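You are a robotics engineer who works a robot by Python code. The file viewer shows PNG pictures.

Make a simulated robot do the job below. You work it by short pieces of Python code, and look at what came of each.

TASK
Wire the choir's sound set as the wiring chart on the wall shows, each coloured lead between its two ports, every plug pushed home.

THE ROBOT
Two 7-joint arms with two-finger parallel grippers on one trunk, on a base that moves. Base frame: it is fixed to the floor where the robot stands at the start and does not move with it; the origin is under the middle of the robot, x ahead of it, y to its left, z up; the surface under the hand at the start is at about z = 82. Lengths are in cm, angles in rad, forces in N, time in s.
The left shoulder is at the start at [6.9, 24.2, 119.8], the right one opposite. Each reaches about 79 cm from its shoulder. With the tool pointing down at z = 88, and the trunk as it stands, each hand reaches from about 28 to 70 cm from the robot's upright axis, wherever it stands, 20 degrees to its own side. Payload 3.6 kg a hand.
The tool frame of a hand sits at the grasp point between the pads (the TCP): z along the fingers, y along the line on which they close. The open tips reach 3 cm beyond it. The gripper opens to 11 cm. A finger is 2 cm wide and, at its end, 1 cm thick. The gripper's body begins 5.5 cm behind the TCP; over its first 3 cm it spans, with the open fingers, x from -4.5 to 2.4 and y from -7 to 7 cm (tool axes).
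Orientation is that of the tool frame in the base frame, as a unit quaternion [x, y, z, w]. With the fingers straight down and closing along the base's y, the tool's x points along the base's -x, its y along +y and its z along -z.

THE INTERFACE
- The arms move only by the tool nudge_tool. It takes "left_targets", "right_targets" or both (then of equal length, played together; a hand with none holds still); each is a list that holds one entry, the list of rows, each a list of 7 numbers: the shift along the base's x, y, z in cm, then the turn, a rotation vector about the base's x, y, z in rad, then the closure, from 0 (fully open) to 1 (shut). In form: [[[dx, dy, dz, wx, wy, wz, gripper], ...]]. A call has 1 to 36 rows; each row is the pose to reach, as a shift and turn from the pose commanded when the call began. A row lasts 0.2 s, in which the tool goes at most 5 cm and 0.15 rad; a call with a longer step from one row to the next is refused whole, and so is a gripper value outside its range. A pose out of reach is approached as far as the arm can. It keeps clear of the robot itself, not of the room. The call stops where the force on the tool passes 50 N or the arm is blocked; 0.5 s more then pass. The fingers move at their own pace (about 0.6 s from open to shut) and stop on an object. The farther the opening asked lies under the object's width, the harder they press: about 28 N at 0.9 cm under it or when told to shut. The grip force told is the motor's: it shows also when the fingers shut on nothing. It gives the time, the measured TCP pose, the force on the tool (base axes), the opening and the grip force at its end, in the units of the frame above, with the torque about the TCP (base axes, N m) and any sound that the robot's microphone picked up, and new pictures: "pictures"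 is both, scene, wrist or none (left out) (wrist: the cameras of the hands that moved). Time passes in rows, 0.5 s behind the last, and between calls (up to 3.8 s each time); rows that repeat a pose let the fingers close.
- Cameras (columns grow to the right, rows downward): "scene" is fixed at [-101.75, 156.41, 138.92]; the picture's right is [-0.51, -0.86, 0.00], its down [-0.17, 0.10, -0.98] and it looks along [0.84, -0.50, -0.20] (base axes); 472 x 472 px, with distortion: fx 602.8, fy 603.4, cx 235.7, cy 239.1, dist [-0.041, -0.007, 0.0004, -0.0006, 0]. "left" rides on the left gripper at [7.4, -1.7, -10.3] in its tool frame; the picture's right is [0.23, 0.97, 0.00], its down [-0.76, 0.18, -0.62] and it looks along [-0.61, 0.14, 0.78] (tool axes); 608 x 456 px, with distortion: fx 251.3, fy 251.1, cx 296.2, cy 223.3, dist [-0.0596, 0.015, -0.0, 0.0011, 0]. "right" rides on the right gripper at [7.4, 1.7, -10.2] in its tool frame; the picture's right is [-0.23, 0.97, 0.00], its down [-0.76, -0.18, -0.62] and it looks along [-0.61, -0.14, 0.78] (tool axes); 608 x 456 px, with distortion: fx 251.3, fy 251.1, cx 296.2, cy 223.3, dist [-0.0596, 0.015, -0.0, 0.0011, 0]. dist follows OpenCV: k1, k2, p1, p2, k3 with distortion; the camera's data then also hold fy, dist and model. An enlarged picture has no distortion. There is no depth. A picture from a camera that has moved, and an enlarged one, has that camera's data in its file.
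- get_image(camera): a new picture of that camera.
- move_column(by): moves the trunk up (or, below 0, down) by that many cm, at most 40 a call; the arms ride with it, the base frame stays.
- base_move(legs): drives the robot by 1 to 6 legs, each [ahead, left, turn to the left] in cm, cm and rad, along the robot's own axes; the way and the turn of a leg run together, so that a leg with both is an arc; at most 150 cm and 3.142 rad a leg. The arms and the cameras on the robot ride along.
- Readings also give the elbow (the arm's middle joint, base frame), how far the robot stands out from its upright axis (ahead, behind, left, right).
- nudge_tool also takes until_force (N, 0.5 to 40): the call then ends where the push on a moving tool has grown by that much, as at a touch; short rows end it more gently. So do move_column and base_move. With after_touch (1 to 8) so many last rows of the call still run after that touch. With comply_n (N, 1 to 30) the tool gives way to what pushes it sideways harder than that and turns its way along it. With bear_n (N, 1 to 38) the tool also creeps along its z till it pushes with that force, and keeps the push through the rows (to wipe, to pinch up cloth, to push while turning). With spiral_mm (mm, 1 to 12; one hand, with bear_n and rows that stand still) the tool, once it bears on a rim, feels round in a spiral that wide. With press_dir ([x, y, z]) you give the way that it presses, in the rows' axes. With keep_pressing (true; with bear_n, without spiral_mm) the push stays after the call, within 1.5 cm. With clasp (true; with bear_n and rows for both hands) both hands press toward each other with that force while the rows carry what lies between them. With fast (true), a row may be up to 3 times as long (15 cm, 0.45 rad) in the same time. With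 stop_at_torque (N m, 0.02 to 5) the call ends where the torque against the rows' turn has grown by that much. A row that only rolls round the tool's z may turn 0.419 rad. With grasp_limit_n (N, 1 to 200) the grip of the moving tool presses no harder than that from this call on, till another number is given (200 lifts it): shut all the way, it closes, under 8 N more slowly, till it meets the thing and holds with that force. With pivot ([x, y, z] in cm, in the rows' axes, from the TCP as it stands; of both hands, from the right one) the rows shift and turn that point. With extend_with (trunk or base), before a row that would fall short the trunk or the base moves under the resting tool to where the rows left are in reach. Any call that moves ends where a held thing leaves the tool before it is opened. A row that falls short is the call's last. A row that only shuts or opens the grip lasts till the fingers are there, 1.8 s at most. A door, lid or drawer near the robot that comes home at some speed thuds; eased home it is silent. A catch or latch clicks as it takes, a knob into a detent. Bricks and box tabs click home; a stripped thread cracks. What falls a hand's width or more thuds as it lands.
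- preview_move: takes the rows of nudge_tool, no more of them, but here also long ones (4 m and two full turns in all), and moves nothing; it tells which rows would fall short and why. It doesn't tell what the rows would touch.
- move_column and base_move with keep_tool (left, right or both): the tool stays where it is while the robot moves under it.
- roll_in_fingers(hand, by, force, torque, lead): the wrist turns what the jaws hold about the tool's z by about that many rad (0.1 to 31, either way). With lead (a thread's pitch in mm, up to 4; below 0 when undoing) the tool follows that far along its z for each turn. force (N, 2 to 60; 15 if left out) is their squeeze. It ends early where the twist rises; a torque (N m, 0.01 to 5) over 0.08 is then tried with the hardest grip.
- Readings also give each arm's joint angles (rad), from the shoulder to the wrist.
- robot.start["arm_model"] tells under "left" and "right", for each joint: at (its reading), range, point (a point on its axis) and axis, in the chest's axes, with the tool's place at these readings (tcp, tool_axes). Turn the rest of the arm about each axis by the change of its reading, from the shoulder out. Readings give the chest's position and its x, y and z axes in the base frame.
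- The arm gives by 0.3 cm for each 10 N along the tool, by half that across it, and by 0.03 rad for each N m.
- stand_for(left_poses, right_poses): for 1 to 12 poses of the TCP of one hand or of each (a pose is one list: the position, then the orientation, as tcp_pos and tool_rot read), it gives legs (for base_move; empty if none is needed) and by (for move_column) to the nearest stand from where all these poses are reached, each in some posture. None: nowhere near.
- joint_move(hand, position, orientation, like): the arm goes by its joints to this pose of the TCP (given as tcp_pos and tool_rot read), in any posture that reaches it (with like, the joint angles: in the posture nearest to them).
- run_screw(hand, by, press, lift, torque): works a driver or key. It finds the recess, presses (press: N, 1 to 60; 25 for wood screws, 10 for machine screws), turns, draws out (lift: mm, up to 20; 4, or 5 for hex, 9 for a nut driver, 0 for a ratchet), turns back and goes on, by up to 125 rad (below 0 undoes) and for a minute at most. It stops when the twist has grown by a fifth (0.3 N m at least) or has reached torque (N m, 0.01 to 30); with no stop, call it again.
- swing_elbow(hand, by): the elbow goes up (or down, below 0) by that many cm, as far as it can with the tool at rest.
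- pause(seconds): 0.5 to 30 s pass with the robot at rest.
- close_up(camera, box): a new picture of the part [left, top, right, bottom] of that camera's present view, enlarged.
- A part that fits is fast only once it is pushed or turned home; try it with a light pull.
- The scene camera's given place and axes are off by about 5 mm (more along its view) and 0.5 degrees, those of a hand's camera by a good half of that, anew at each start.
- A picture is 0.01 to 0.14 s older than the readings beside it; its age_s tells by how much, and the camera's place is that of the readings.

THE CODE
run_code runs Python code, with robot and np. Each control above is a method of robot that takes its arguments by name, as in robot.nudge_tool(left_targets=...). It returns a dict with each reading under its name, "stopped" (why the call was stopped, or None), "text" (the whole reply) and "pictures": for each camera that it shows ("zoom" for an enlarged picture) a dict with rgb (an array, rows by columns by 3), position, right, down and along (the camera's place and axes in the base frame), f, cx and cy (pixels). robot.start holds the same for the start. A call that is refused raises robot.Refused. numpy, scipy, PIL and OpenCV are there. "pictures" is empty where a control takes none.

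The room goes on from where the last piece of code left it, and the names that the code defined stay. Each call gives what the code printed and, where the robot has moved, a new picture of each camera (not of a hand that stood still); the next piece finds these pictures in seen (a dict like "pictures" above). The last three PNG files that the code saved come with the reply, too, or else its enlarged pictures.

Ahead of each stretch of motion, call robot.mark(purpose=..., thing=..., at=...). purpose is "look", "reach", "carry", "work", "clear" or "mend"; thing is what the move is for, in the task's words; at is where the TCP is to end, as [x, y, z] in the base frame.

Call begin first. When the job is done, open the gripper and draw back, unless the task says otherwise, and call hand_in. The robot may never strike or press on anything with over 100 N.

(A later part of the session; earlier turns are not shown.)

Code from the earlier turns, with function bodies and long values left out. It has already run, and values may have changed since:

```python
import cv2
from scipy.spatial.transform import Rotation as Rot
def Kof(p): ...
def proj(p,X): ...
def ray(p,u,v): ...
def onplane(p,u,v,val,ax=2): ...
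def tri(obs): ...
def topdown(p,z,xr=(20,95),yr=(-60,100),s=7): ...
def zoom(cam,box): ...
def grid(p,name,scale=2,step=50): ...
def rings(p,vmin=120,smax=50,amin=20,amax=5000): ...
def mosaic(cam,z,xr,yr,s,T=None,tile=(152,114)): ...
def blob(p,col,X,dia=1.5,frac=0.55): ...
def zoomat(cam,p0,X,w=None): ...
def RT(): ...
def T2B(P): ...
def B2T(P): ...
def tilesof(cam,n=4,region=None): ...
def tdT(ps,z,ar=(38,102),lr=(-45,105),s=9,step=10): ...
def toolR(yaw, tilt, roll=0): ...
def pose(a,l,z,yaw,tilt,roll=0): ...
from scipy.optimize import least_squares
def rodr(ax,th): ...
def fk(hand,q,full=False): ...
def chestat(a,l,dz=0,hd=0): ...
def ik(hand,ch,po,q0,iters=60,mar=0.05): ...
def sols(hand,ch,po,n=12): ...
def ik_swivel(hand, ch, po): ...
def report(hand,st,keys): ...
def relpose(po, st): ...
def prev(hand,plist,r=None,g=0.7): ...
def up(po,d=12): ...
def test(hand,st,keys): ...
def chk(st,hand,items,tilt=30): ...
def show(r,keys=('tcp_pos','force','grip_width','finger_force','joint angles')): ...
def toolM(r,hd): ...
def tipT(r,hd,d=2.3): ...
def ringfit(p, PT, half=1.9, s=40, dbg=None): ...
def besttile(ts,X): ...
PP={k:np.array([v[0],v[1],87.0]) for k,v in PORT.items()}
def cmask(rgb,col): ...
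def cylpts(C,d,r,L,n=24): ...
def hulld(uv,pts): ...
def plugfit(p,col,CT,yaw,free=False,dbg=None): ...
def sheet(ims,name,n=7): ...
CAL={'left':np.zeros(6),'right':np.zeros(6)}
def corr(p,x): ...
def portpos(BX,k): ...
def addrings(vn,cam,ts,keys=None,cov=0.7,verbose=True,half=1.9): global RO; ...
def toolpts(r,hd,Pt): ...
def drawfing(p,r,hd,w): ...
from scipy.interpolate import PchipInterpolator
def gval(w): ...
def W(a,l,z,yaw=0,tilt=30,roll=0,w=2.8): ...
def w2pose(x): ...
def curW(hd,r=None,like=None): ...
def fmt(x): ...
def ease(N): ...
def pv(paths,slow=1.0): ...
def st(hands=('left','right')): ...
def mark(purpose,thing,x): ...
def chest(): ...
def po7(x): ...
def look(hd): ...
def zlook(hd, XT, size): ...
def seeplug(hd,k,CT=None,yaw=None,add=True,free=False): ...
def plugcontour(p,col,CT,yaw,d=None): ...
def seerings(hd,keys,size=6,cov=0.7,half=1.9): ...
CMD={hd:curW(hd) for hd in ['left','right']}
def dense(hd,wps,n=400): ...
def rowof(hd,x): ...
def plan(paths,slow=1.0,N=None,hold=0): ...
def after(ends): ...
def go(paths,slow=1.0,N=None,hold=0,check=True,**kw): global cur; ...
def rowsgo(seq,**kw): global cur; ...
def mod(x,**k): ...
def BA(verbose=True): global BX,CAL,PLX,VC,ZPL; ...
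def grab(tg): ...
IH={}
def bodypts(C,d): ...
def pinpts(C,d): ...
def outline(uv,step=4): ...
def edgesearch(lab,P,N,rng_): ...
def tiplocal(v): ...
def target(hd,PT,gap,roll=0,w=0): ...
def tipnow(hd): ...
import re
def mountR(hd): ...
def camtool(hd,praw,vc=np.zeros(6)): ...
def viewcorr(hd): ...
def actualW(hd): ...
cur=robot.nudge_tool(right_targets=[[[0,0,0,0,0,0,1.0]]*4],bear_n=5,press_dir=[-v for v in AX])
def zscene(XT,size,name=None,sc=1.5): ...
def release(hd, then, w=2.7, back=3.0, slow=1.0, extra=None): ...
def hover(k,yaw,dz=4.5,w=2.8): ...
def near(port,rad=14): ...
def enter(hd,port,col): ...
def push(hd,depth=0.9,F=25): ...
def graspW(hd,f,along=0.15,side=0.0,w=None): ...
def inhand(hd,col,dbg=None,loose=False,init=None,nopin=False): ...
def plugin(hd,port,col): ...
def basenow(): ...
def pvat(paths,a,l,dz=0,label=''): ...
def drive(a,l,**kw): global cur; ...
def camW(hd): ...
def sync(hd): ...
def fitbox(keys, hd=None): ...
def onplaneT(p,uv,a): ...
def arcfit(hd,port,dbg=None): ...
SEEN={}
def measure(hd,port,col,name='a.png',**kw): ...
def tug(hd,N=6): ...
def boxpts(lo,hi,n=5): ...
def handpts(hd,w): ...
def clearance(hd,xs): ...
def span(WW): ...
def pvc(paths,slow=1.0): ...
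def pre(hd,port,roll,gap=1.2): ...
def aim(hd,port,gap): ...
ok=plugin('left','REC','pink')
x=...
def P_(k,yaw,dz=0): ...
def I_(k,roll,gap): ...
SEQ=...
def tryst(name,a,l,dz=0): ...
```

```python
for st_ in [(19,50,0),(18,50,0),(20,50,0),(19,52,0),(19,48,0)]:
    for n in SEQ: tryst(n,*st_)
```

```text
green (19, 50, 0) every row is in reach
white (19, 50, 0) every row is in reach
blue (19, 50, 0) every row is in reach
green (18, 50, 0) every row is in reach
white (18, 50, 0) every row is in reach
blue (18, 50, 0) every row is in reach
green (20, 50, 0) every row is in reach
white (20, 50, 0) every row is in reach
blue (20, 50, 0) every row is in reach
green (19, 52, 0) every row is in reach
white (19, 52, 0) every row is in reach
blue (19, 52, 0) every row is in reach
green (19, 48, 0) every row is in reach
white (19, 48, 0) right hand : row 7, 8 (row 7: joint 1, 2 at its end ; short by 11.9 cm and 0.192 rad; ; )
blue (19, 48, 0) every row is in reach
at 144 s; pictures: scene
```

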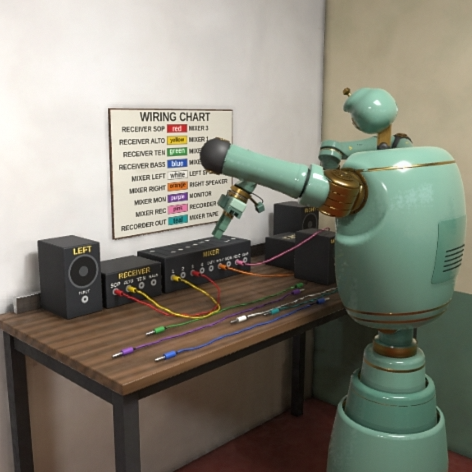

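```python
hr=hover('greenR',-90); hl=hover('greenL',90)
mark('reach','green lead',hr)
drive(19.5,50.5); sync('right'); sync('left')
path={'right':[W(63,21.5,98,-80),hr],'left':[W(64,80,95,80),hl]}; pvc(path); go(path)
sync('right'); sync('left')
GR,d1,z=seeplug('right','greenR',add=False); GL,d2,z=seeplug('left','greenL',add=False); sheet([d1,d2],'a.png',2)
```

```text
base [19.64 50.34  0.  ] 0.27
t 146.8 stopped: None chest z 120.09 {}
  left [ 67.9   75.8  102.84  54.56  30.12   0.03] F [ 0.95  0.05 -0.2 ] w 2.73 gf 0.1 q [ 2.11  0.7  -1.98  2.06 -2.44  2.   -1.55]
  right [ 64.54  21.25 107.96 -55.29  30.21   0.39] F [-0.05 -0.19 -0.8 ] w 2.81 gf 0.1 q [ 2.14  0.89 -1.83  2.2  -2.54  2.27 -1.76]
right sync [ 0.02  0.45 -0.07  0.25  0.17  0.33  0.  ]
left sync [-0.13  0.16 -0.16  0.14  0.14  0.02  0.  ]
8 rows: every row is in reach {'right': {}, 'left': {}}
span [51. 52. 52. 53. 54. 55. 55. 56.]
t 148.8 stopped: None chest z 119.91 {}
  right [ 62.7   20.2   87.26 -90.36  30.08  -0.14] F [-0.8   0.11 -0.1 ] w 2.81 gf 0.2 q [ 1.7   0.73 -2.01  1.94 -2.59  2.04 -0.98]
  left [63.04 81.   87.25 89.99 30.22  0.17] F [0.25 0.55 0.4 ] w 2.73 gf 0.0 q [ 1.73  0.73 -2.05  1.93 -2.56  2.   -0.98]
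right sync [-0.07  0.    0.03 -0.24  0.05 -0.14  0.  ]
left sync [ 0.06  0.13  0.02 -0.08  0.15  0.17  0.  ]
greenR seen [62.6  20.16 82.76] yaw -90.3 rms 0.012 [] expected [62.74 20.19 82.76]
greenL seen [63.13 80.69 82.76] yaw 89.7 rms 0.016 [] expected [63.01 80.87 82.76]
at 149 s; pictures: scene, right, left, a.png
```

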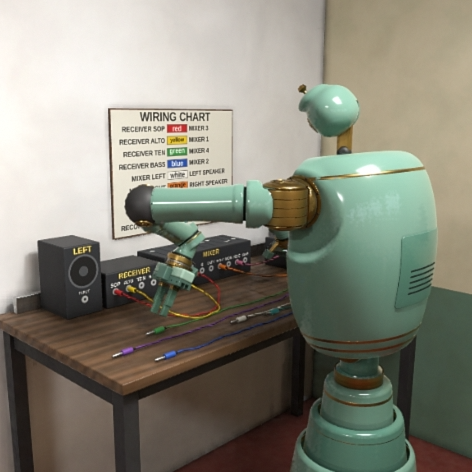

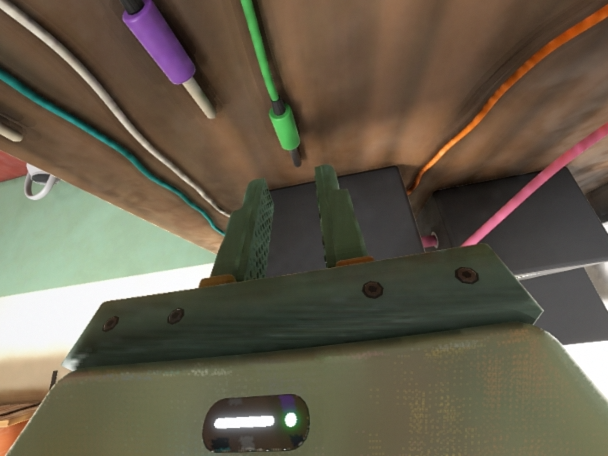

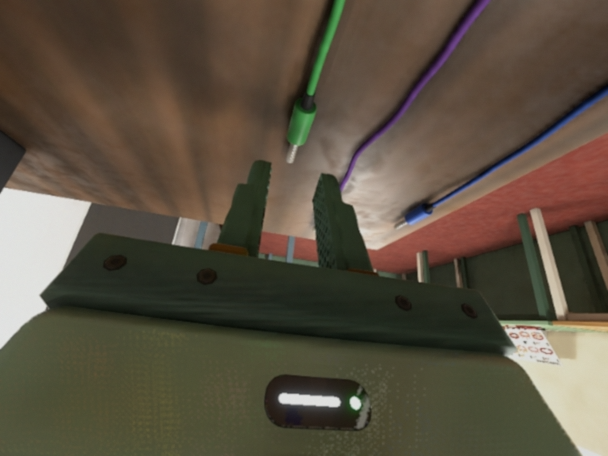

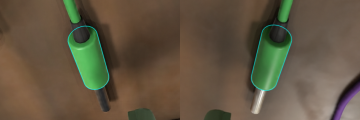

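```python
xr=graspW('right',GR); xl=graspW('left',GL); mark('reach','green lead',xr); grab({'right':xr,'left':xl})
d=[]; inhand('right','green',d); inhand('left','green',d); sheet(d,'c.png',2)
assert all(1.15<cur[k+'_grip_width']<1.36 and abs(IH[k][0])<0.6 for k in IH)
pr_=pre('right','M4',6); pl_=pre('left','TEN',-8)
path={'right':[mod(CMD['right'],z=86,da=-1.5,dl=0.3),W(57,22.5,92,-82,w=0),W(61,29,101,-58,w=0),W(75,39,100,-15,30,4,0),mod(pr_,da=-2.5,dz=3),pr_],
      'left':[mod(CMD['left'],z=86,da=-1.5,dl=-0.3),W(57,79,92,80,w=0),W(61,76,101,55,w=0),W(75,68,100,15,30,-5,0),mod(pl_,da=-2.5,dz=3),pl_]}
pvc(path,1.3)
mark('carry','green lead',pr_); go(path,slow=1.3,hold=1)
measure('right','M4','green','a.png'); measure('left','TEN','green','b.png')
```

```text
t 150.2 stopped: None chest z 119.91 {}
  right [ 62.99  20.3   82.72 -90.2   30.07  -0.19] F [ 0.28 -0.49 -0.8 ] w 1.28 gf 28.0 q [ 1.58  0.69 -2.02  1.85 -2.63  1.96 -0.93]
  left [62.85 80.21 82.8  89.98 30.   -0.14] F [ 0.16 -0.56 -0.2 ] w 1.3 gf 28.5 q [ 1.61  0.68 -2.05  1.85 -2.6   1.92 -0.91]
right in hand [ 0.15 -0.04  0.22] pitch/yaw [0.26 0.16] score 0.82 59 0 | tip [62.88 15.73 82.93] dir [ 0.   -1.    0.01] G-cmd [ 0.24  0.04 -0.04] vc [0. 0. 0.]
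left in hand [ 0.35 -0.05  0.04] pitch/yaw [0.56 0.15] score 0.55 64 22 | tip [62.98 85.17 82.88] dir [0.   1.   0.01] G-cmd [-0.13 -0.2   0.09] vc [0. 0. 0.]
22 rows: every row is in reach {'right': {}, 'left': {}}
span [55. 55. 54. 53. 51. 49. 47. 44. 42. 40. 38. 35. 33. 31. 29. 28. 27. 26. 26. 26. 26. 26.]
t 155.3 stopped: None chest z 120.3 {}
  right [82.82 40.67 86.7   0.16 29.52  6.31] F [-0.66 -0.13 -0.2 ] w 1.27 gf 27.7 q [ 1.58  0.41 -1.85  1.43 -2.43  1.09 -2.11]
  left [82.64 66.28 87.1   0.04 29.25 -8.33] F [0.15 0.17 0.1 ] w 1.3 gf 28.2 q [ 1.61  0.58 -1.88  1.51 -2.35  0.98 -2.17]
right155.3 M2 [0.   0.01 0.16] 1.049 1.0
right in hand [ 0.17 -0.05  0.21] pitch/yaw [ 1.01 -0.  ] score 0.8 59 0 | tip [87.5  40.5  87.03] dir [1.   0.   0.01] G-cmd [ 0.07 -0.13 -0.12] vc [-0.06 -0.13  0.02]
M4 arc: centre - model [0.   0.01 0.  ] 35 pts, med 0.0047
hole - tip [ 1.11  0.16 -0.02]
left155.3 BASS [ 0.    0.08 -0.03] 1.067 1.0
left in hand [ 0.36 -0.04  0.02] pitch/yaw [0.78 0.54] score 0.72 68 19 | tip [87.49 66.26 87.22] dir [1.   0.01 0.  ] G-cmd [-0.04 -0.23  0.12] vc [-0.08 -0.   -0.02]
TEN arc: centre - model [0.   0.03 0.  ] 69 pts, med 0.0003
hole - tip [ 1.23  0.24 -0.2 ]
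at 155 s; pictures: scene, right, left, c.png, a.png, b.png
```

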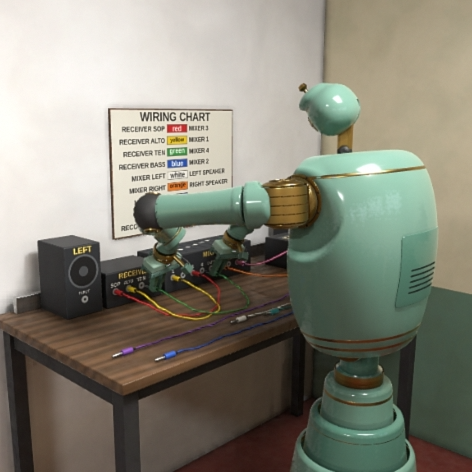

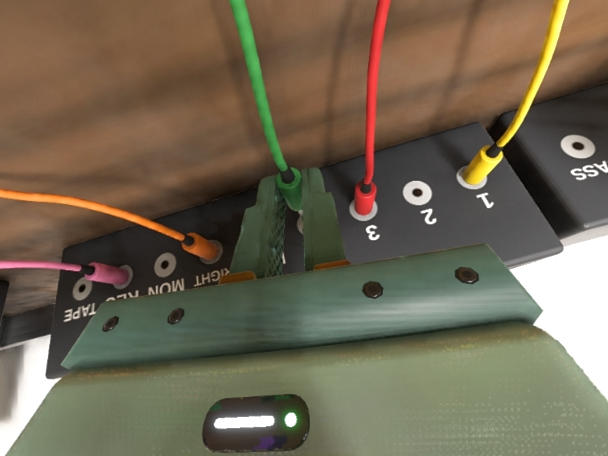

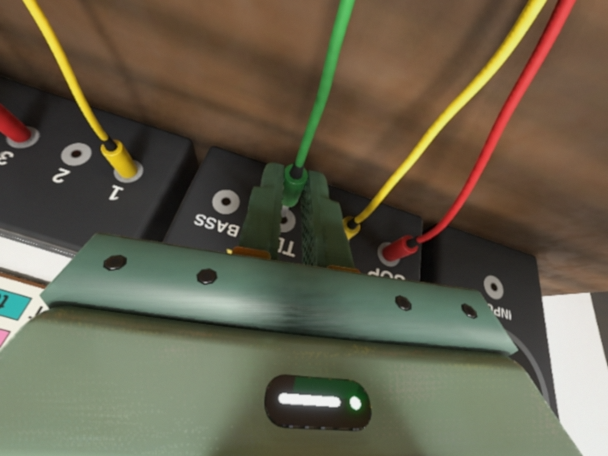

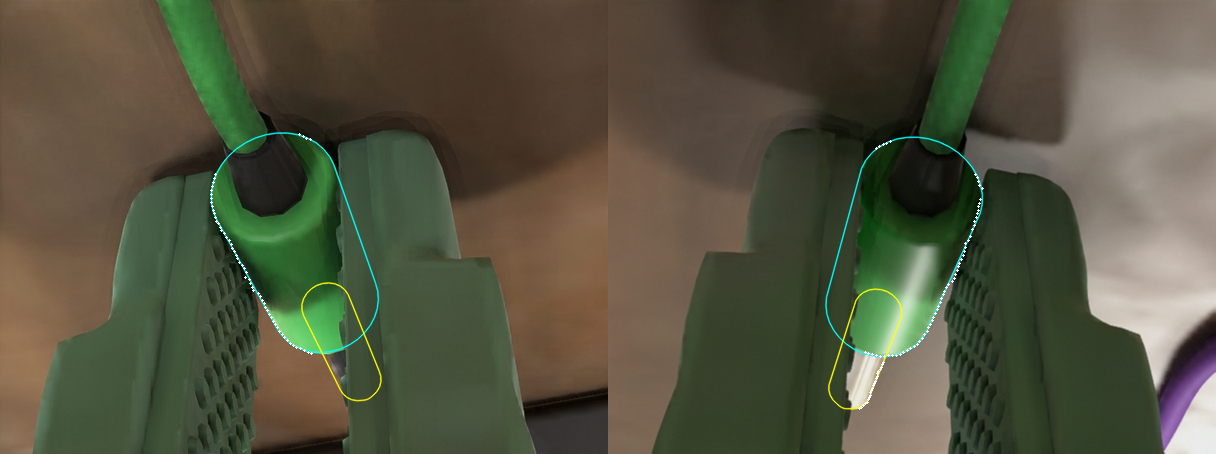

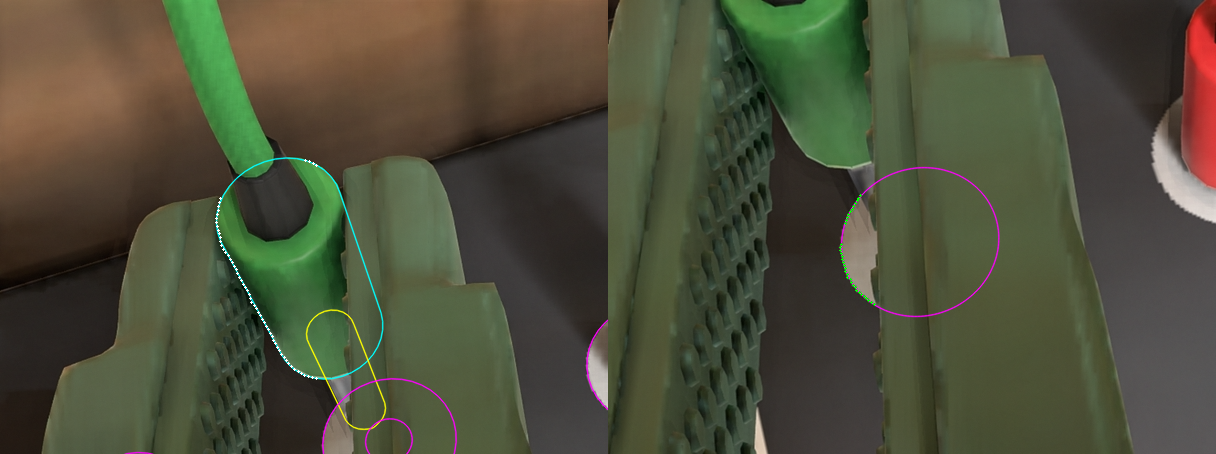

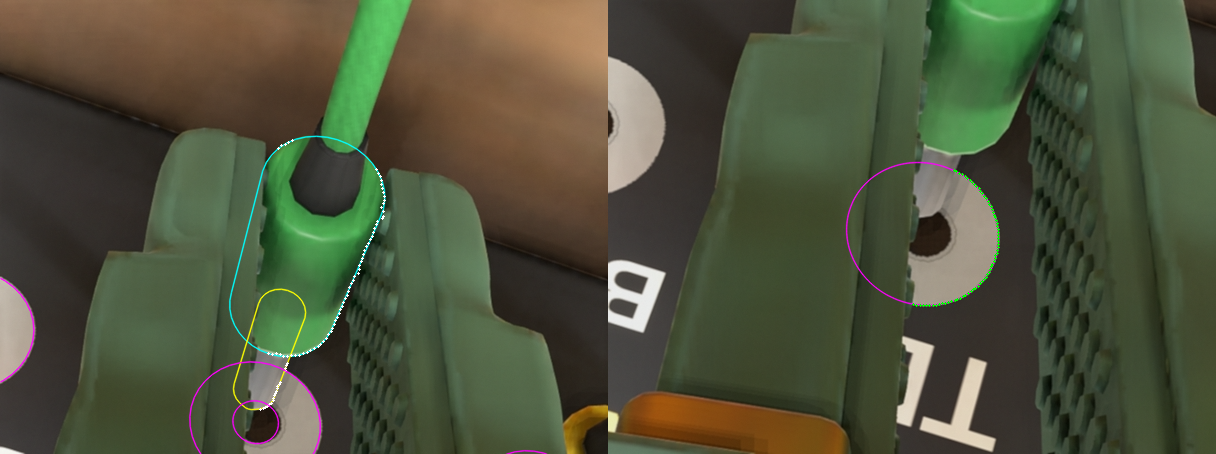

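```python
ok=plugin('right','M4','green'); print(ok)
if ok:
    x=hover('blueR',-90); mark('clear','green lead',x)
    release('right',[W(75,37,98,-18,30,3),W(58,30,96,-68),x])
    measure('left','TEN','green','b.png')
    ok=plugin('left','TEN','green'); print(ok)
    if ok:
        x=hover('blueL',90); mark('clear','green lead',x)
        release('left',[W(76,72,98,18,30,-3),W(58,87,96,62),x])
        sync('right'); sync('left')
        BR,d1,z=seeplug('right','blueR',add=False); BL,d2,z=seeplug('left','blueL',add=False); sheet([d1,d2],'a.png',2)
        zscene([78,58,85],45,'c.png')
```

```text
t 157.0 stopped: None chest z 120.3 {}
  right [84.74 40.76 86.88 -0.04 28.79  6.22] F [-1.1 -2.5 -0.1] w 1.27 gf 28.4 q [ 1.58  0.36 -1.84  1.31 -2.35  1.07 -2.2 ]
t 159.0 stopped: None chest z 120.28 {'heard': 'snap'}
  right [86.9  40.86 87.02 -0.38 27.9   6.16] F [-23.08  -3.64   1.2 ] w 1.28 gf 28.3 q [ 1.57  0.29 -1.81  1.14 -2.25  1.05 -2.33]
t 159.6 stopped: None chest z 120.25 {}
  right [86.88 40.83 86.91 -0.31 28.98  6.03] F [ 8.26 -0.5  -4.3 ] w 1.27 gf 27.7 q [ 1.57  0.32 -1.82  1.2  -2.3   1.04 -2.27]
pull 8.3 moved -0.02
True
t 164.5 stopped: None chest z 120.45 {}
  right [ 47.3   29.19  86.99 -89.76  29.97   0.22] F [-0.06  0.54  0.3 ] w 2.8 gf 0.0 q [ 1.6   0.47 -2.06  2.35 -2.6   2.19 -0.39]
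left164.5 BASS [0.   0.03 0.01] 1.069 1.0
left in hand [ 0.35 -0.04  0.03] pitch/yaw [0.77 0.34] score 0.76 68 19 | tip [87.37 66.21 87.26] dir [1.   0.01 0.  ] G-cmd [-0.14 -0.28  0.14] vc [-0.02 -0.02 -0.01]
TEN arc: centre - model [0.   0.05 0.  ] 71 pts, med 0.0008
hole - tip [ 1.34  0.31 -0.24]
t 166.1 stopped: None chest z 120.45 {}
  left [84.64 66.71 86.98 -0.57 29.15 -8.38] F [-3.14 -1.63  0.3 ] w 1.29 gf 27.7 q [ 1.59  0.54 -1.86  1.39 -2.26  0.94 -2.27]
t 168.4 stopped: None chest z 120.27 {'heard': 'snap'}
  left [86.91 66.63 86.93 -0.12 27.59 -8.27] F [-26.19  -1.75   1.9 ] w 1.3 gf 27.7 q [ 1.58  0.46 -1.84  1.2  -2.12  0.94 -2.43]
t 169.2 stopped: None chest z 120.27 {}
  left [86.95 66.55 86.93 -0.19 29.39 -8.28] F [ 7.26 -3.02 -0.4 ] w 1.3 gf 27.8 q [ 1.58  0.49 -1.85  1.27 -2.19  0.92 -2.35]
pull 7.3 moved 0.03
True
t 174.5 stopped: None chest z 120.39 {}
  left [47.75 89.87 87.26 90.23 29.75 -0.09] F [-0.1   0.75  0.4 ] w 2.76 gf 0.0 q [ 1.86  1.21 -2.39  2.45 -2.86  2.   -0.86]
right sync [ 0.04  0.03 -0.21  0.37 -0.09  0.08  0.  ]
left sync [-0.16 -0.18 -0.01  0.21 -0.22 -0.13  0.  ]
blueR seen [47.16 29.57 82.76] yaw -90.6 rms 0.022 [] expected [47.27 29.34 82.76]
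blueL seen [48.06 89.73 82.76] yaw 89.8 rms 0.026 [] expected [47.96 90.03 82.76]
at 175 s; pictures: scene, right, left, b.png, a.png, c.png
```

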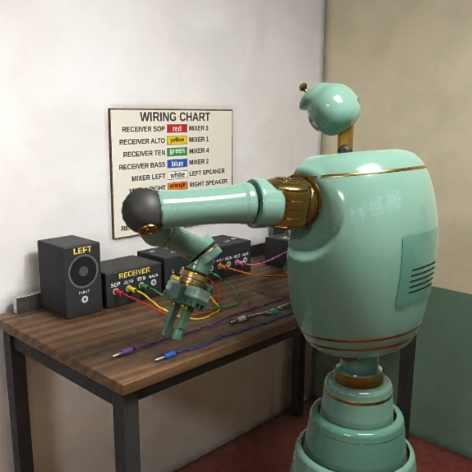

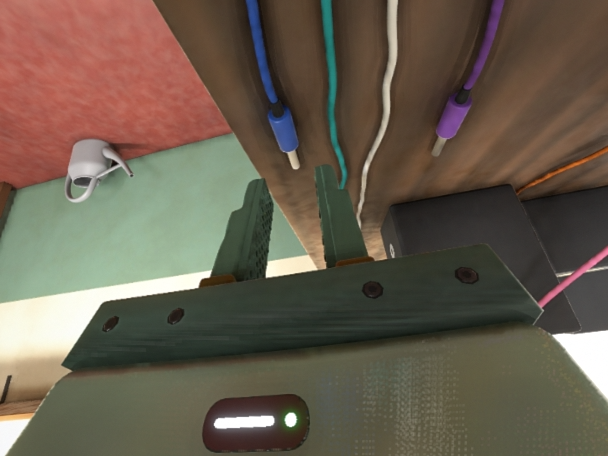

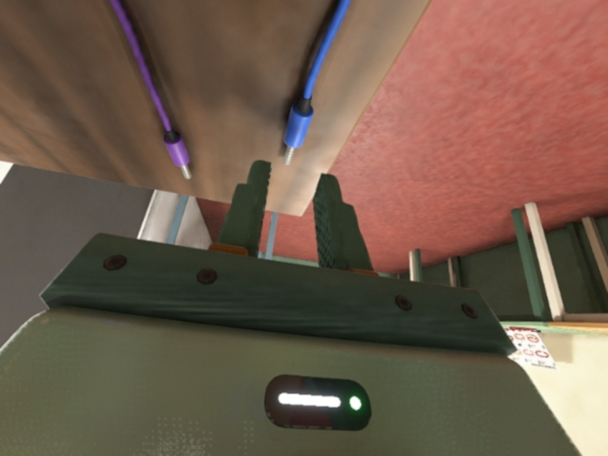

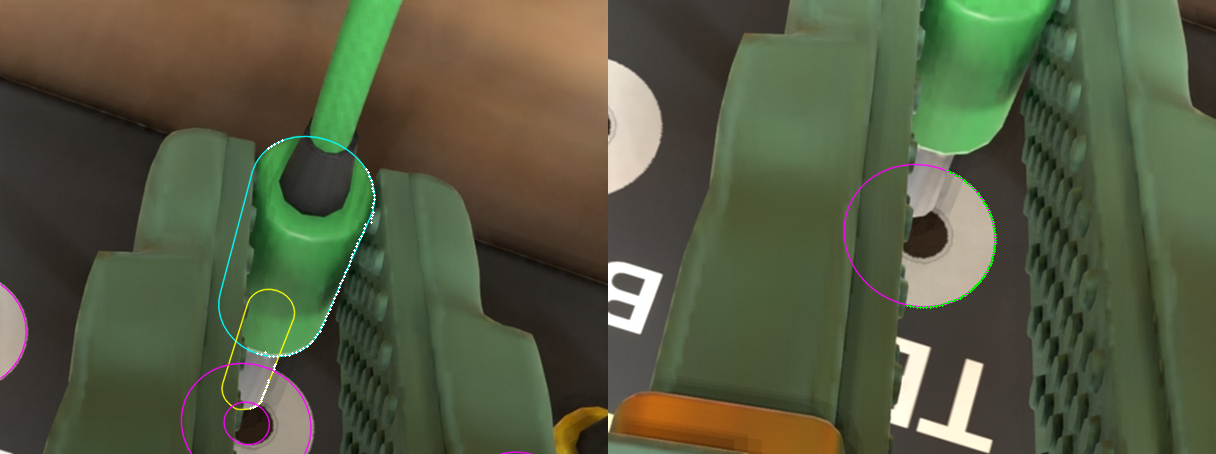

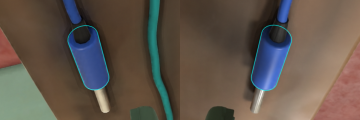

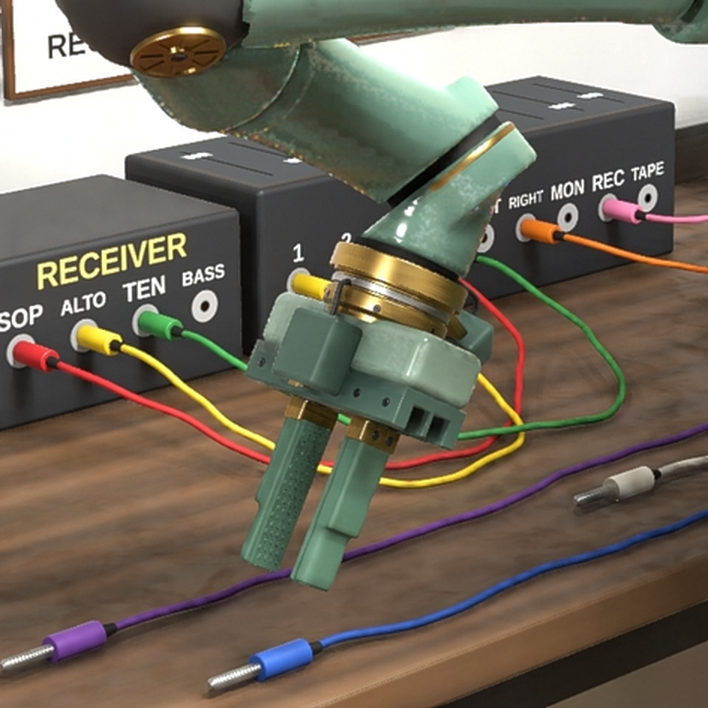

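```python
xr=graspW('right',BR,w=2.6); xl=graspW('left',BL)
pvc({'right':[xr],'left':[xl]},1.6)
IH['right']=np.array([0.15,-0.04,0.1,0.02,0]); IH['left']=IH['right'].copy()
def bluepath():
    pr_=pre('right','M2',20); pl_=pre('left','BASS',-18)
    return {'right':[mod(xr,z=86,da=1,dl=0.4,w=0),W(53,32,94,-76,w=0),W(63,38,103,-50,30,4,0),W(75,46,101,-15,30,15,0),mod(pr_,da=-2.5,dz=3),pr_],
            'left':[mod(xl,z=86,da=1,dl=-0.4,w=0,dyaw=-3),W(54,86,94,68,w=0),W(63,78,103,45,30,-4,0),W(75,66,101,15,30,-14,0),mod(pl_,da=-2.5,dz=3),pl_]}
bp=bluepath(); pvc({'right':[xr]+bp['right'],'left':[xl]+bp['left']},1.2);
```

```text
2 rows: every row is in reach {'right': {}, 'left': {}}
span [55. 55.]
22 rows: every row is in reach {'right': {}, 'left': {}}
span [55. 55. 54. 53. 52. 50. 48. 45. 42. 38. 35. 32. 28. 25. 22. 19. 16. 14. 13. 12. 12. 12.]
at 175 s; pictures: scene
```

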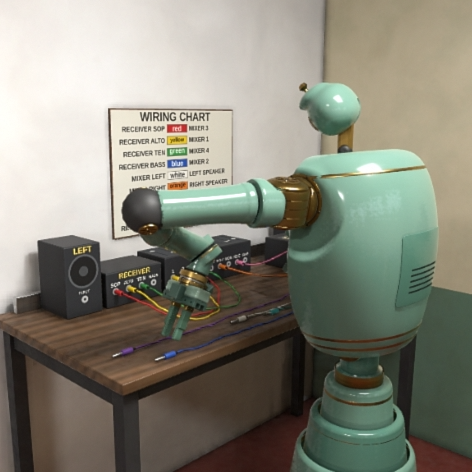

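```python
mark('reach','blue lead',xr); grab({'right':xr,'left':xl})
d=[]; inhand('right','blue',d); inhand('left','blue',d); sheet(d,'c.png',2)
assert all(1.15<cur[k+'_grip_width']<1.36 and abs(IH[k][0])<0.6 for k in IH)
path=bluepath()
for k in path: path[k][1][2]=95.5; path[k][2][2]=106; path[k][3][2]=103
pvc(path,1.3)
mark('carry','blue lead',path['right'][-1]); go(path,slow=1.3,hold=1)
measure('right','M2','blue','a.png'); measure('left','BASS','blue','b.png')
```

```text
t 176.3 stopped: None chest z 120.15 {}
  right [ 47.37  29.55  82.88 -90.85  30.32  -0.13] F [ 0.19 -1.19  5.1 ] w 1.27 gf 28.3 q [ 1.52  0.45 -2.1   2.25 -2.66  2.13 -0.36]
  left [48.06 89.61 82.83 89.38 29.98 -0.15] F [ 0.17 -0.15 -0.3 ] w 1.27 gf 27.2 q [ 1.77  1.1  -2.45  2.36 -2.86  1.85 -0.7 ]
right in hand [ 0.13 -0.04 -0.09] pitch/yaw [ 0.94 -0.31] score 0.91 66 0 | tip [47.28 24.98 82.9 ] dir [-0.02 -1.    0.02] G-cmd [ 0.18 -0.04  0.18] vc [0. 0. 0.]
left in hand [ 0.11 -0.07  0.15] pitch/yaw [-0.3  -0.43] score 0.7 67 19 | tip [48.28 94.16 83.03] dir [ 0.01  1.   -0.01] G-cmd [ 0.18 -0.03  0.19] vc [0. 0. 0.]
23 rows: every row is in reach {'right': {}, 'left': {}}
span [55. 54. 53. 52. 50. 48. 46. 44. 41. 38. 34. 31. 28. 25. 22. 19. 17. 15. 14. 13. 12. 12. 12.]
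t 181.5 stopped: None chest z 120.54 {}
  right [82.99 49.18 87.23 -0.1  29.08 19.95] F [ 0.64 -0.69  0.6 ] w 1.27 gf 27.9 q [ 1.52  0.29 -1.79  1.33 -2.34  0.9  -1.98]
  left [ 82.94  61.82  86.99  -0.02  30.31 -17.84] F [0.02 0.82 0.5 ] w 1.27 gf 28.0 q [ 1.62  0.52 -1.93  1.47 -2.26  0.77 -2.  ]
right181.5 BASS [ 0.   -0.11  0.01] 1.057 0.97
right in hand [ 0.14 -0.05 -0.11] pitch/yaw [ 1.23 -0.79] score 0.74 69 0 | tip [87.54 49.25 87.11] dir [ 1.   -0.02 -0.  ] G-cmd [0.08 0.05 0.02] vc [ 0.06 -0.04 -0.04]
M2 arc: centre - model [ 0.    0.06 -0.01] 53 pts, med 0.0053
hole - tip [ 1.11  0.08 -0.12]
left181.5 M2 [ 0.    0.13 -0.15] 1.046 0.81
left in hand [ 0.25 -0.04  0.05] pitch/yaw [0.85 0.09] score 0.7 68 16 | tip [87.73 61.67 87.18] dir [1.   0.01 0.02] G-cmd [ 0.09 -0.04  0.08] vc [-0.18  0.05 -0.04]
BASS arc: centre - model [ 0.   -0.08 -0.02] 56 pts, med 0.0005
hole - tip [ 0.98 -0.08 -0.19]
at 181 s; pictures: scene, right, left, c.png, a.png, b.png
```

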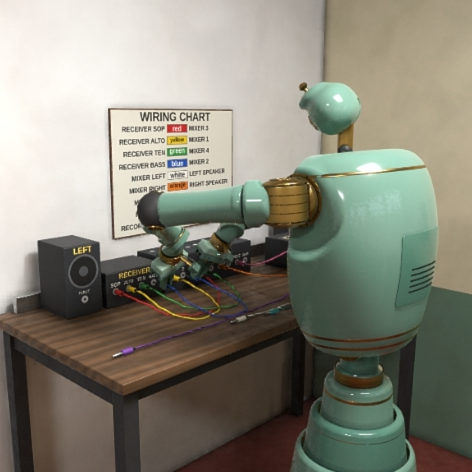

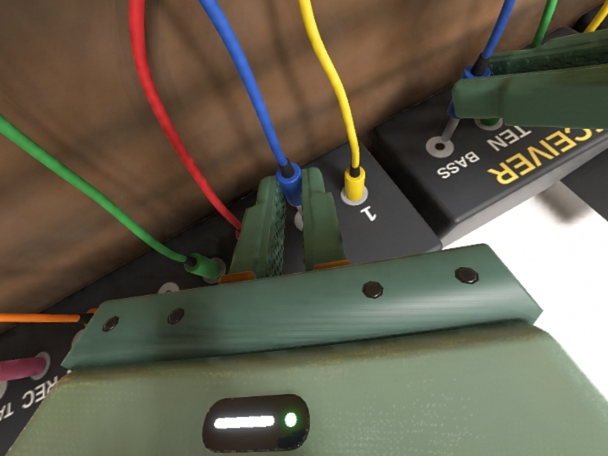

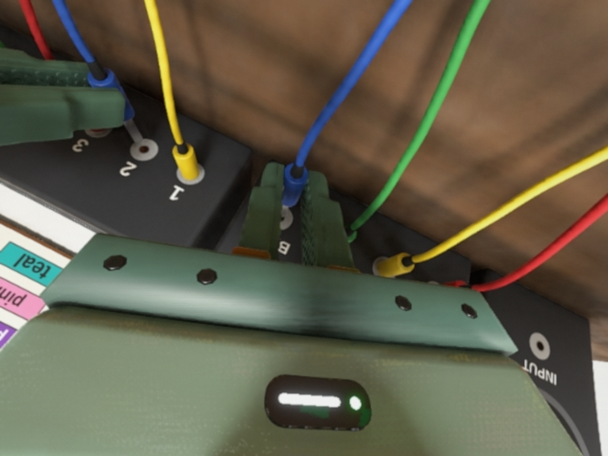

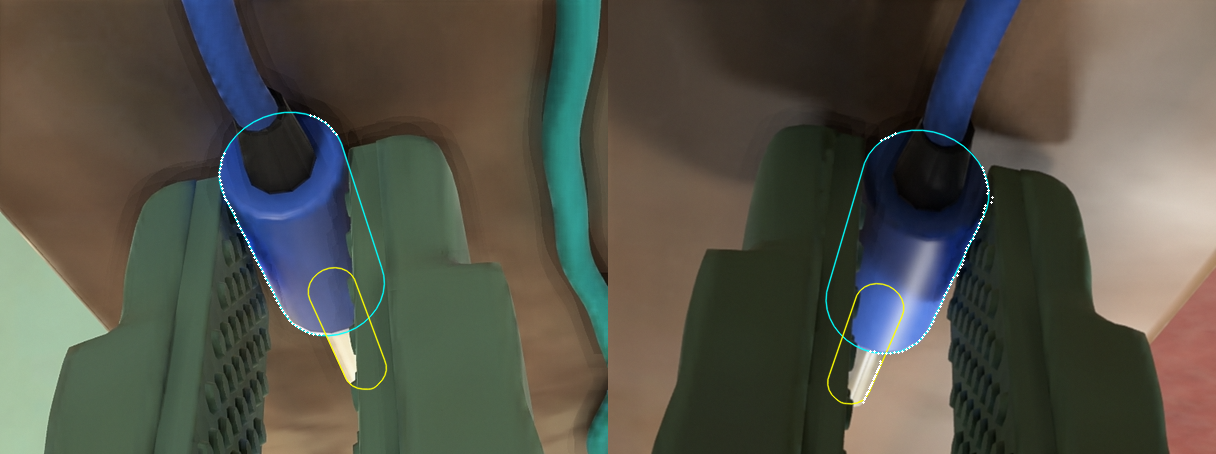

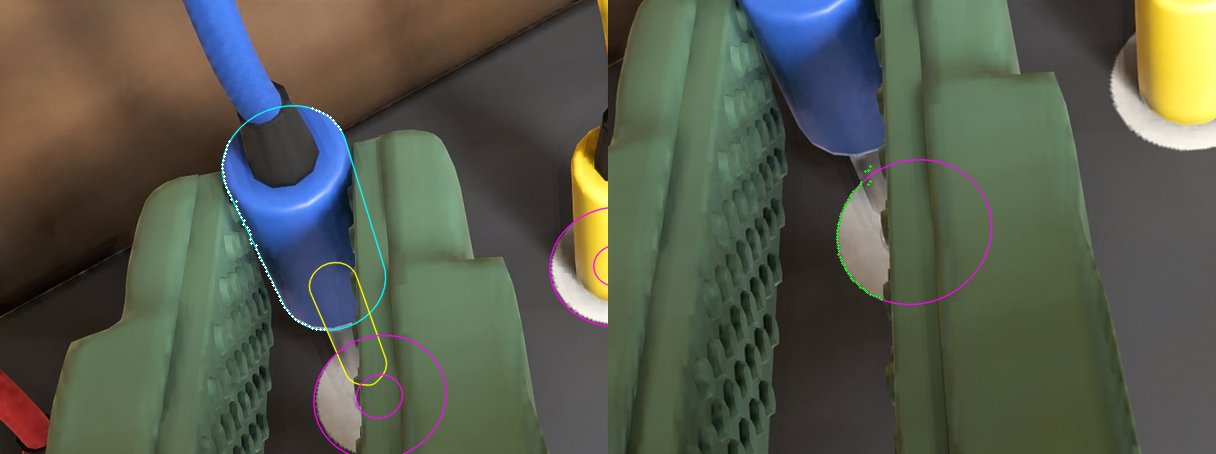

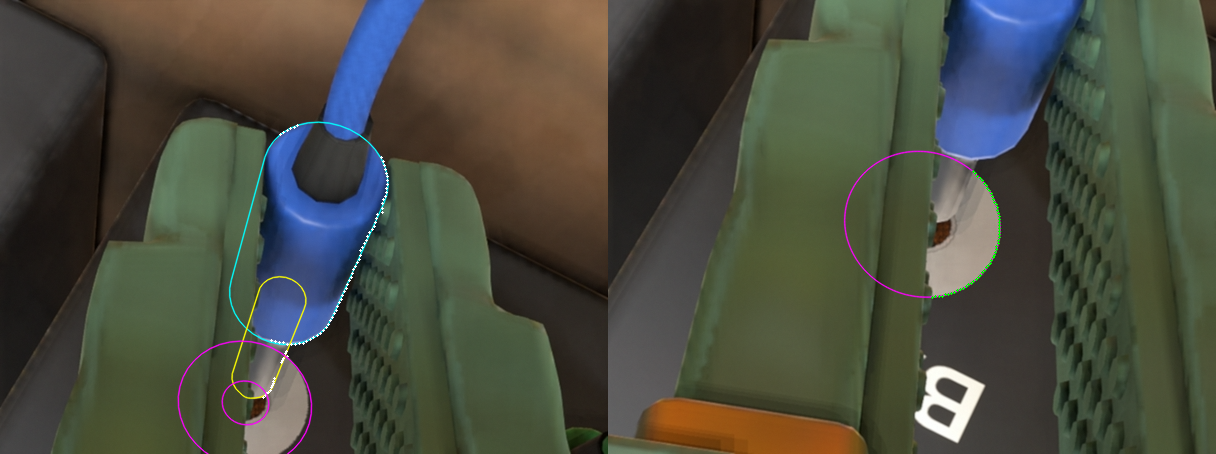

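```python
def aim(hd,port,gap):
    act=actualW(hd); off=act-CMD[hd]; b=Rot.from_rotvec([act[5],0,0]).apply([0,-0.025,0.085])
    x=target(hd,SEEN[hd]+b,gap,np.degrees(act[5])); return x-off
IH['right'][4]=-0.006
ok=plugin('right','M2','blue'); print(ok)
if ok:
    x=hover('whiteR',-90,w=2.7); mark('clear','blue lead',x)
    release('right',[W(77,41,99,-10,30,12,2.6),W(65,14,108,-45),W(55,-18,103,-78),x],w=2.5)
    measure('left','BASS','blue','b.png')
    ok=plugin('left','BASS','blue'); print(ok)
    if ok:
        x=hover('whiteL',90); mark('clear','blue lead',x)
        release('left',[W(76,65,98,15,30,-10),W(60,61,96,65),x],w=2.5)
        sync('right'); sync('left')
        WR,d1,z=seeplug('right','whiteR',add=False); WL,d2,z=seeplug('left','whiteL',add=False); sheet([d1,d2],'a.png',2)
        zscene([78,58,85],45,'c.png')
```

```text
t 183.0 stopped: None chest z 120.54 {}
  right [84.93 49.39 87.31  0.02 28.89 20.07] F [-0.88  1.69  0.6 ] w 1.27 gf 28.0 q [ 1.52  0.26 -1.77  1.22 -2.25  0.87 -2.08]
t 185.3 stopped: None chest z 120.6 {'heard': 'snap'}
  right [87.14 49.31 87.19 -0.21 27.49 19.88] F [-20.87  -3.52   1.8 ] w 1.27 gf 27.7 q [ 1.5   0.18 -1.75  1.02 -2.1   0.86 -2.28]
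t 186.1 stopped: None chest z 120.49 {}
  right [87.03 49.29 87.14  0.05 29.25 19.92] F [ 6.4   1.78 -0.8 ] w 1.27 gf 28.3 q [ 1.51  0.21 -1.76  1.09 -2.17  0.84 -2.18]
pull 6.4 moved -0.12
True
t 192.7 stopped: None chest z 120.72 {}
  right [ 53.16 -25.84  87.15 -90.29  30.03   0.1 ] F [ 0.27  0.24 -0.4 ] w 2.78 gf 0.1 q [ 1.88  1.58 -2.24  1.33 -2.37  1.21 -1.87]
left in hand [ 0.22 -0.04  0.06] pitch/yaw [0.73 0.06] score 0.72 67 18 | tip [87.7  61.79 87.09] dir [1.   0.01 0.02] G-cmd [ 0.08  0.09 -0.01] vc [0. 0. 0.]
BASS arc: centre - model [ 0.    0.08 -0.16] 57 pts, med 0.002
hole - tip [ 1.01 -0.05 -0.24]
t 194.2 stopped: None chest z 120.71 {}
  left [ 84.83  61.75  86.88  -0.32  29.24 -18.17] F [-3.16 -0.17  2.2 ] w 1.27 gf 28.1 q [ 1.6   0.47 -1.92  1.34 -2.11  0.74 -2.15]
t 196.7 stopped: stopped in row 9 (left hand): the force on the tool changed by as much as was asked; the commanded pose now lies on the row's line, as far along as the tool got chest z 120.71 {'heard': 'snap'}
  left [ 86.81  61.75  86.89   0.01  28.   -17.92] F [-8.23  1.73  2.6 ] w 1.27 gf 27.9 q [ 1.58  0.41 -1.9   1.2  -1.97  0.74 -2.31]
t 197.3 stopped: None chest z 120.54 {}
  left [ 86.86  61.61  86.87  -0.31  29.49 -17.97] F [ 7.73  1.72 -1.  ] w 1.27 gf 27.9 q [ 1.59  0.43 -1.9   1.23 -2.03  0.73 -2.24]
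pull 7.7 moved 0.05
True
t 202.2 stopped: None chest z 120.64 {}
  left [53.54 58.82 87.15 90.04 31.12 -0.05] F [0.12 1.21 0.1 ] w 2.88 gf 0.1 q [ 1.63  0.07 -1.98  1.84 -2.37  2.13 -0.5 ]
right sync [ 0.02  0.16  0.01 -0.24 -0.05  0.13  0.  ]
left sync [ 0.07  0.02 -0.09 -0.07  1.1  -0.09  0.  ]
whiteR seen [ 53.04 -25.83  82.76] yaw -90.3 rms 0.049 [] expected [ 53.18 -26.06  82.76]
whiteL seen [53.58 59.08 82.76] yaw 89.5 rms 0.038 [] expected [53.52 58.79 82.76]
at 202 s; pictures: scene, right, left, b.png, a.png, c.png
```

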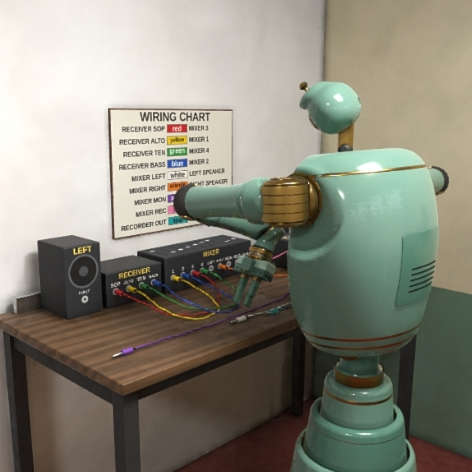

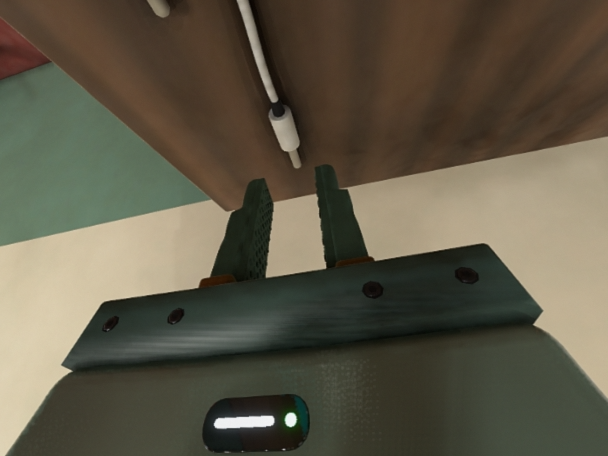

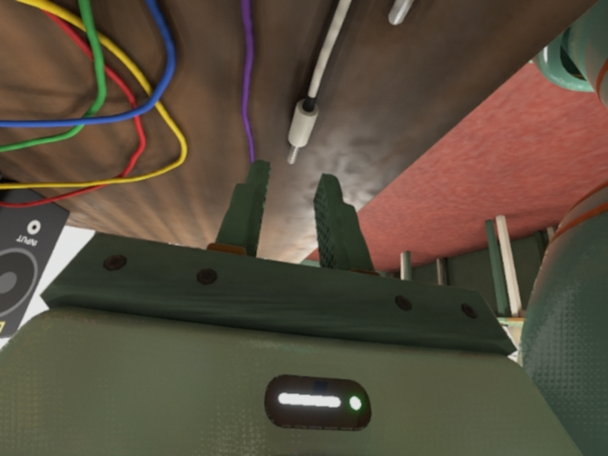

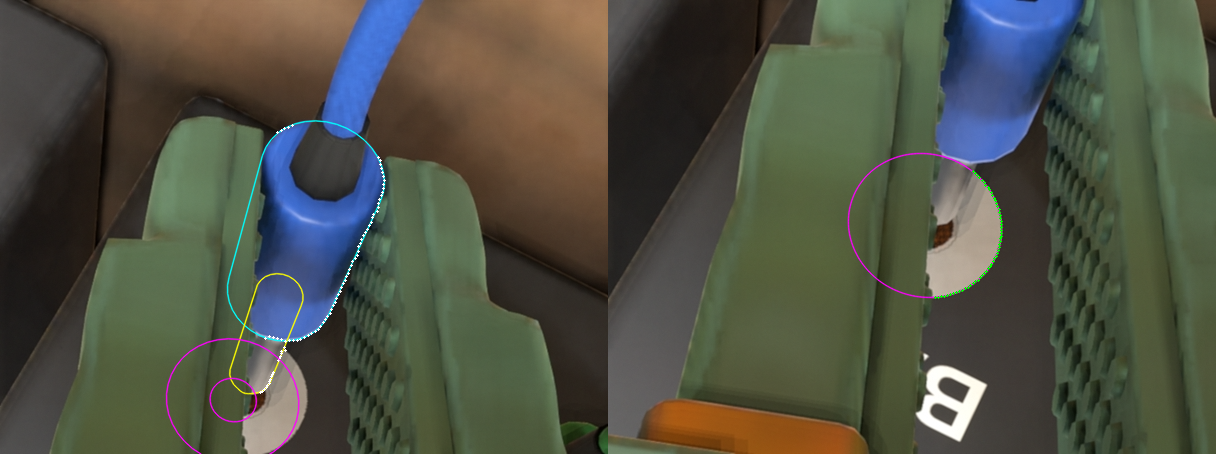

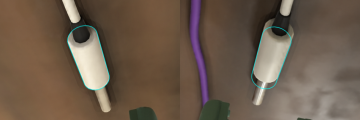

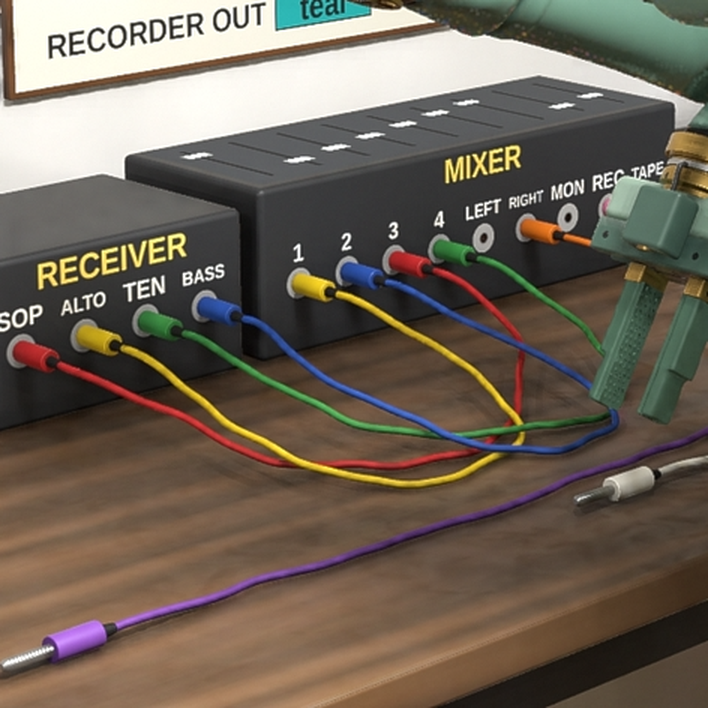

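```python
def edgeplug(hd,CT,yaw,dbg=None):
    CT=np.array([CT[0],CT[1],82.74]); z=corr(zlook(hd,CT,11),CAL[hd]); sc=z['f']/np.dot(T2B(CT)-z['position'],z['along'])
    lab=cv2.GaussianBlur(cv2.cvtColor(z['rgb'],cv2.COLOR_RGB2LAB).astype(np.float32),(0,0),0.7); v=np.array([CT[0],CT[1],yaw])
    def geo(v): return T2B([v[0],v[1],CT[2]]),T2B([np.cos(v[2]),np.sin(v[2]),0])
    for rg in (14,8,4):
        C,d=geo(v); ub=proj(z,bodypts(C,d)); up_=proj(z,pinpts(C,d)); ur=proj(z,cylpts(C-d*2.6,d,0.45,2.2))
        P,N=outline(ub); ok=(hulld(ur,P)>0); Eb,g=edgesearch(lab,P[ok],N[ok],rg); Eb=Eb[g>6]
        P,N=outline(up_); ok=hulld(ub,P)>6; Ep,g=edgesearch(lab,P[ok],N[ok],rg); Ep=Ep[g>6]
        v=least_squares(lambda v:np.r_[hulld(proj(z,bodypts(*geo(v))),Eb),hulld(proj(z,pinpts(*geo(v))),Ep)]/sc/0.04,v,loss='soft_l1',f_scale=0.5).x
    if dbg is not None:
        im=z['rgb'].copy()
        for fn in (bodypts,pinpts): cv2.polylines(im,[cv2.convexHull((proj(z,fn(*geo(v)))*16).astype(np.int32))],True,(0,255,255),1,cv2.LINE_AA,4)
        dbg.append(im)
    print('edge fit',v[:2],np.degrees(v[2]).round(1)); return dict(X=np.array([v[0],v[1],CT[2]]),yaw=v[2])
d=[]; WR=edgeplug('right',WR['X'],WR['yaw'],d); WL=edgeplug('left',[53.58,58.85],WL['yaw'],d); sheet(d,'a.png',2)
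def plan(paths,slow=1.0,N=None,hold=0):
    lens={len(w) for w in paths.values()}
    if len(paths)==2 and len(lens)==1:
        Xs={hd:np.array([CMD[hd]]+list(w)) for hd,w in paths.items()}
        def cost(a,b,pl,rl): A_,B_=w2pose(a),w2pose(b); return max(np.linalg.norm(A_[0]-B_[0])/pl,(A_[1]*B_[1].inv()).magnitude()/rl)
        m=len(Xs['left']); seg=np.array([max(0.3,*[cost(X[i],X[i+1],4,0.125) for X in Xs.values()]) for i in range(m-1)])**0.75; s=np.r_[0,np.cumsum(seg)]/seg.sum()
        Ds={hd:PchipInterpolator(s,X)(np.linspace(0,1,300)) for hd,X in Xs.items()}
        c=np.r_[0,np.cumsum([max(1e-5,*[cost(D[i],D[i+1],4.6,0.14) for D in Ds.values()]) for i in range(299)])]; dd={hd:(D,c) for hd,D in Ds.items()}
    else: dd={hd:dense(hd,w) for hd,w in paths.items()}
    cmax=max(c[-1] for D,c in dd.values())*slow
    if N is None:
        N=2
        while np.diff(np.r_[0,ease(N)]).max()*cmax>1: N+=1
    out={}; WW={}
    for hd,(D,c) in dd.items():
        WW[hd]=[np.array([np.interp(f*c[-1],c,D[:,j]) for j in range(7)]) for f in ease(N)]
        rows=[rowof(hd,x) for x in WW[hd]]; out[hd+'_targets']=[rows+[rows[-1]]*hold]
    return out,WW
xr=graspW('right',WR); xl=graspW('left',WL); print(fmt(xr),fmt(xl))
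def whitepath():
    pr_=pre('right','LEFT',4); pl_=pre('left','LS',0,1.4)
    return {'right':[mod(xr,z=87,w=0,dl=0.4),W(53,-24,104,-78,w=0),W(58,-10,115,-66,w=0),W(68,18,114,-45,w=0),W(76,33,103,-15,w=0),mod(pr_,da=-2.5,dz=3),pr_],
            'left':[mod(xl,z=87,w=0,dl=-0.4),W(54,58,104,75,w=0),W(60,71,114,60,w=0),W(68,90,113,42,w=0),W(75,88,102,15,w=0),mod(pl_,da=-2.5,dz=3),pl_]}
wp=whitepath(); pvc({'right':[xr]+wp['right'],'left':[xl]+wp['left']},1.1);
```

```text
edge fit [ 53.04 -25.87] -90.4
edge fit [53.59 58.61] 89.7
[ 53.18 -25.79  82.72 -90.43  30.07  -0.03   2.7 ] [53.49 58.47 82.72 89.84 30.02  0.03  2.8 ]
30 rows: right hand would fall short: row 26, 27, 28, 29, 30 (row 26: joint 1, 2 at its end (1 is at the shoulder); short by 2.1 cm and 0.052 rad; another posture of the arm reaches the last pose; with extend_with the robot looks for a place from which the rows are in reach) {'right': {}, 'left': {}}
span [80. 79. 79. 78. 78. 78. 77. 77. 77. 77. 77. 77. 76. 76. 75. 75. 74. 72. 70. 67. 63. 60. 57. 55. 53. 52. 51. 51. 51. 51.]
at 202 s; pictures: scene, a.png
```

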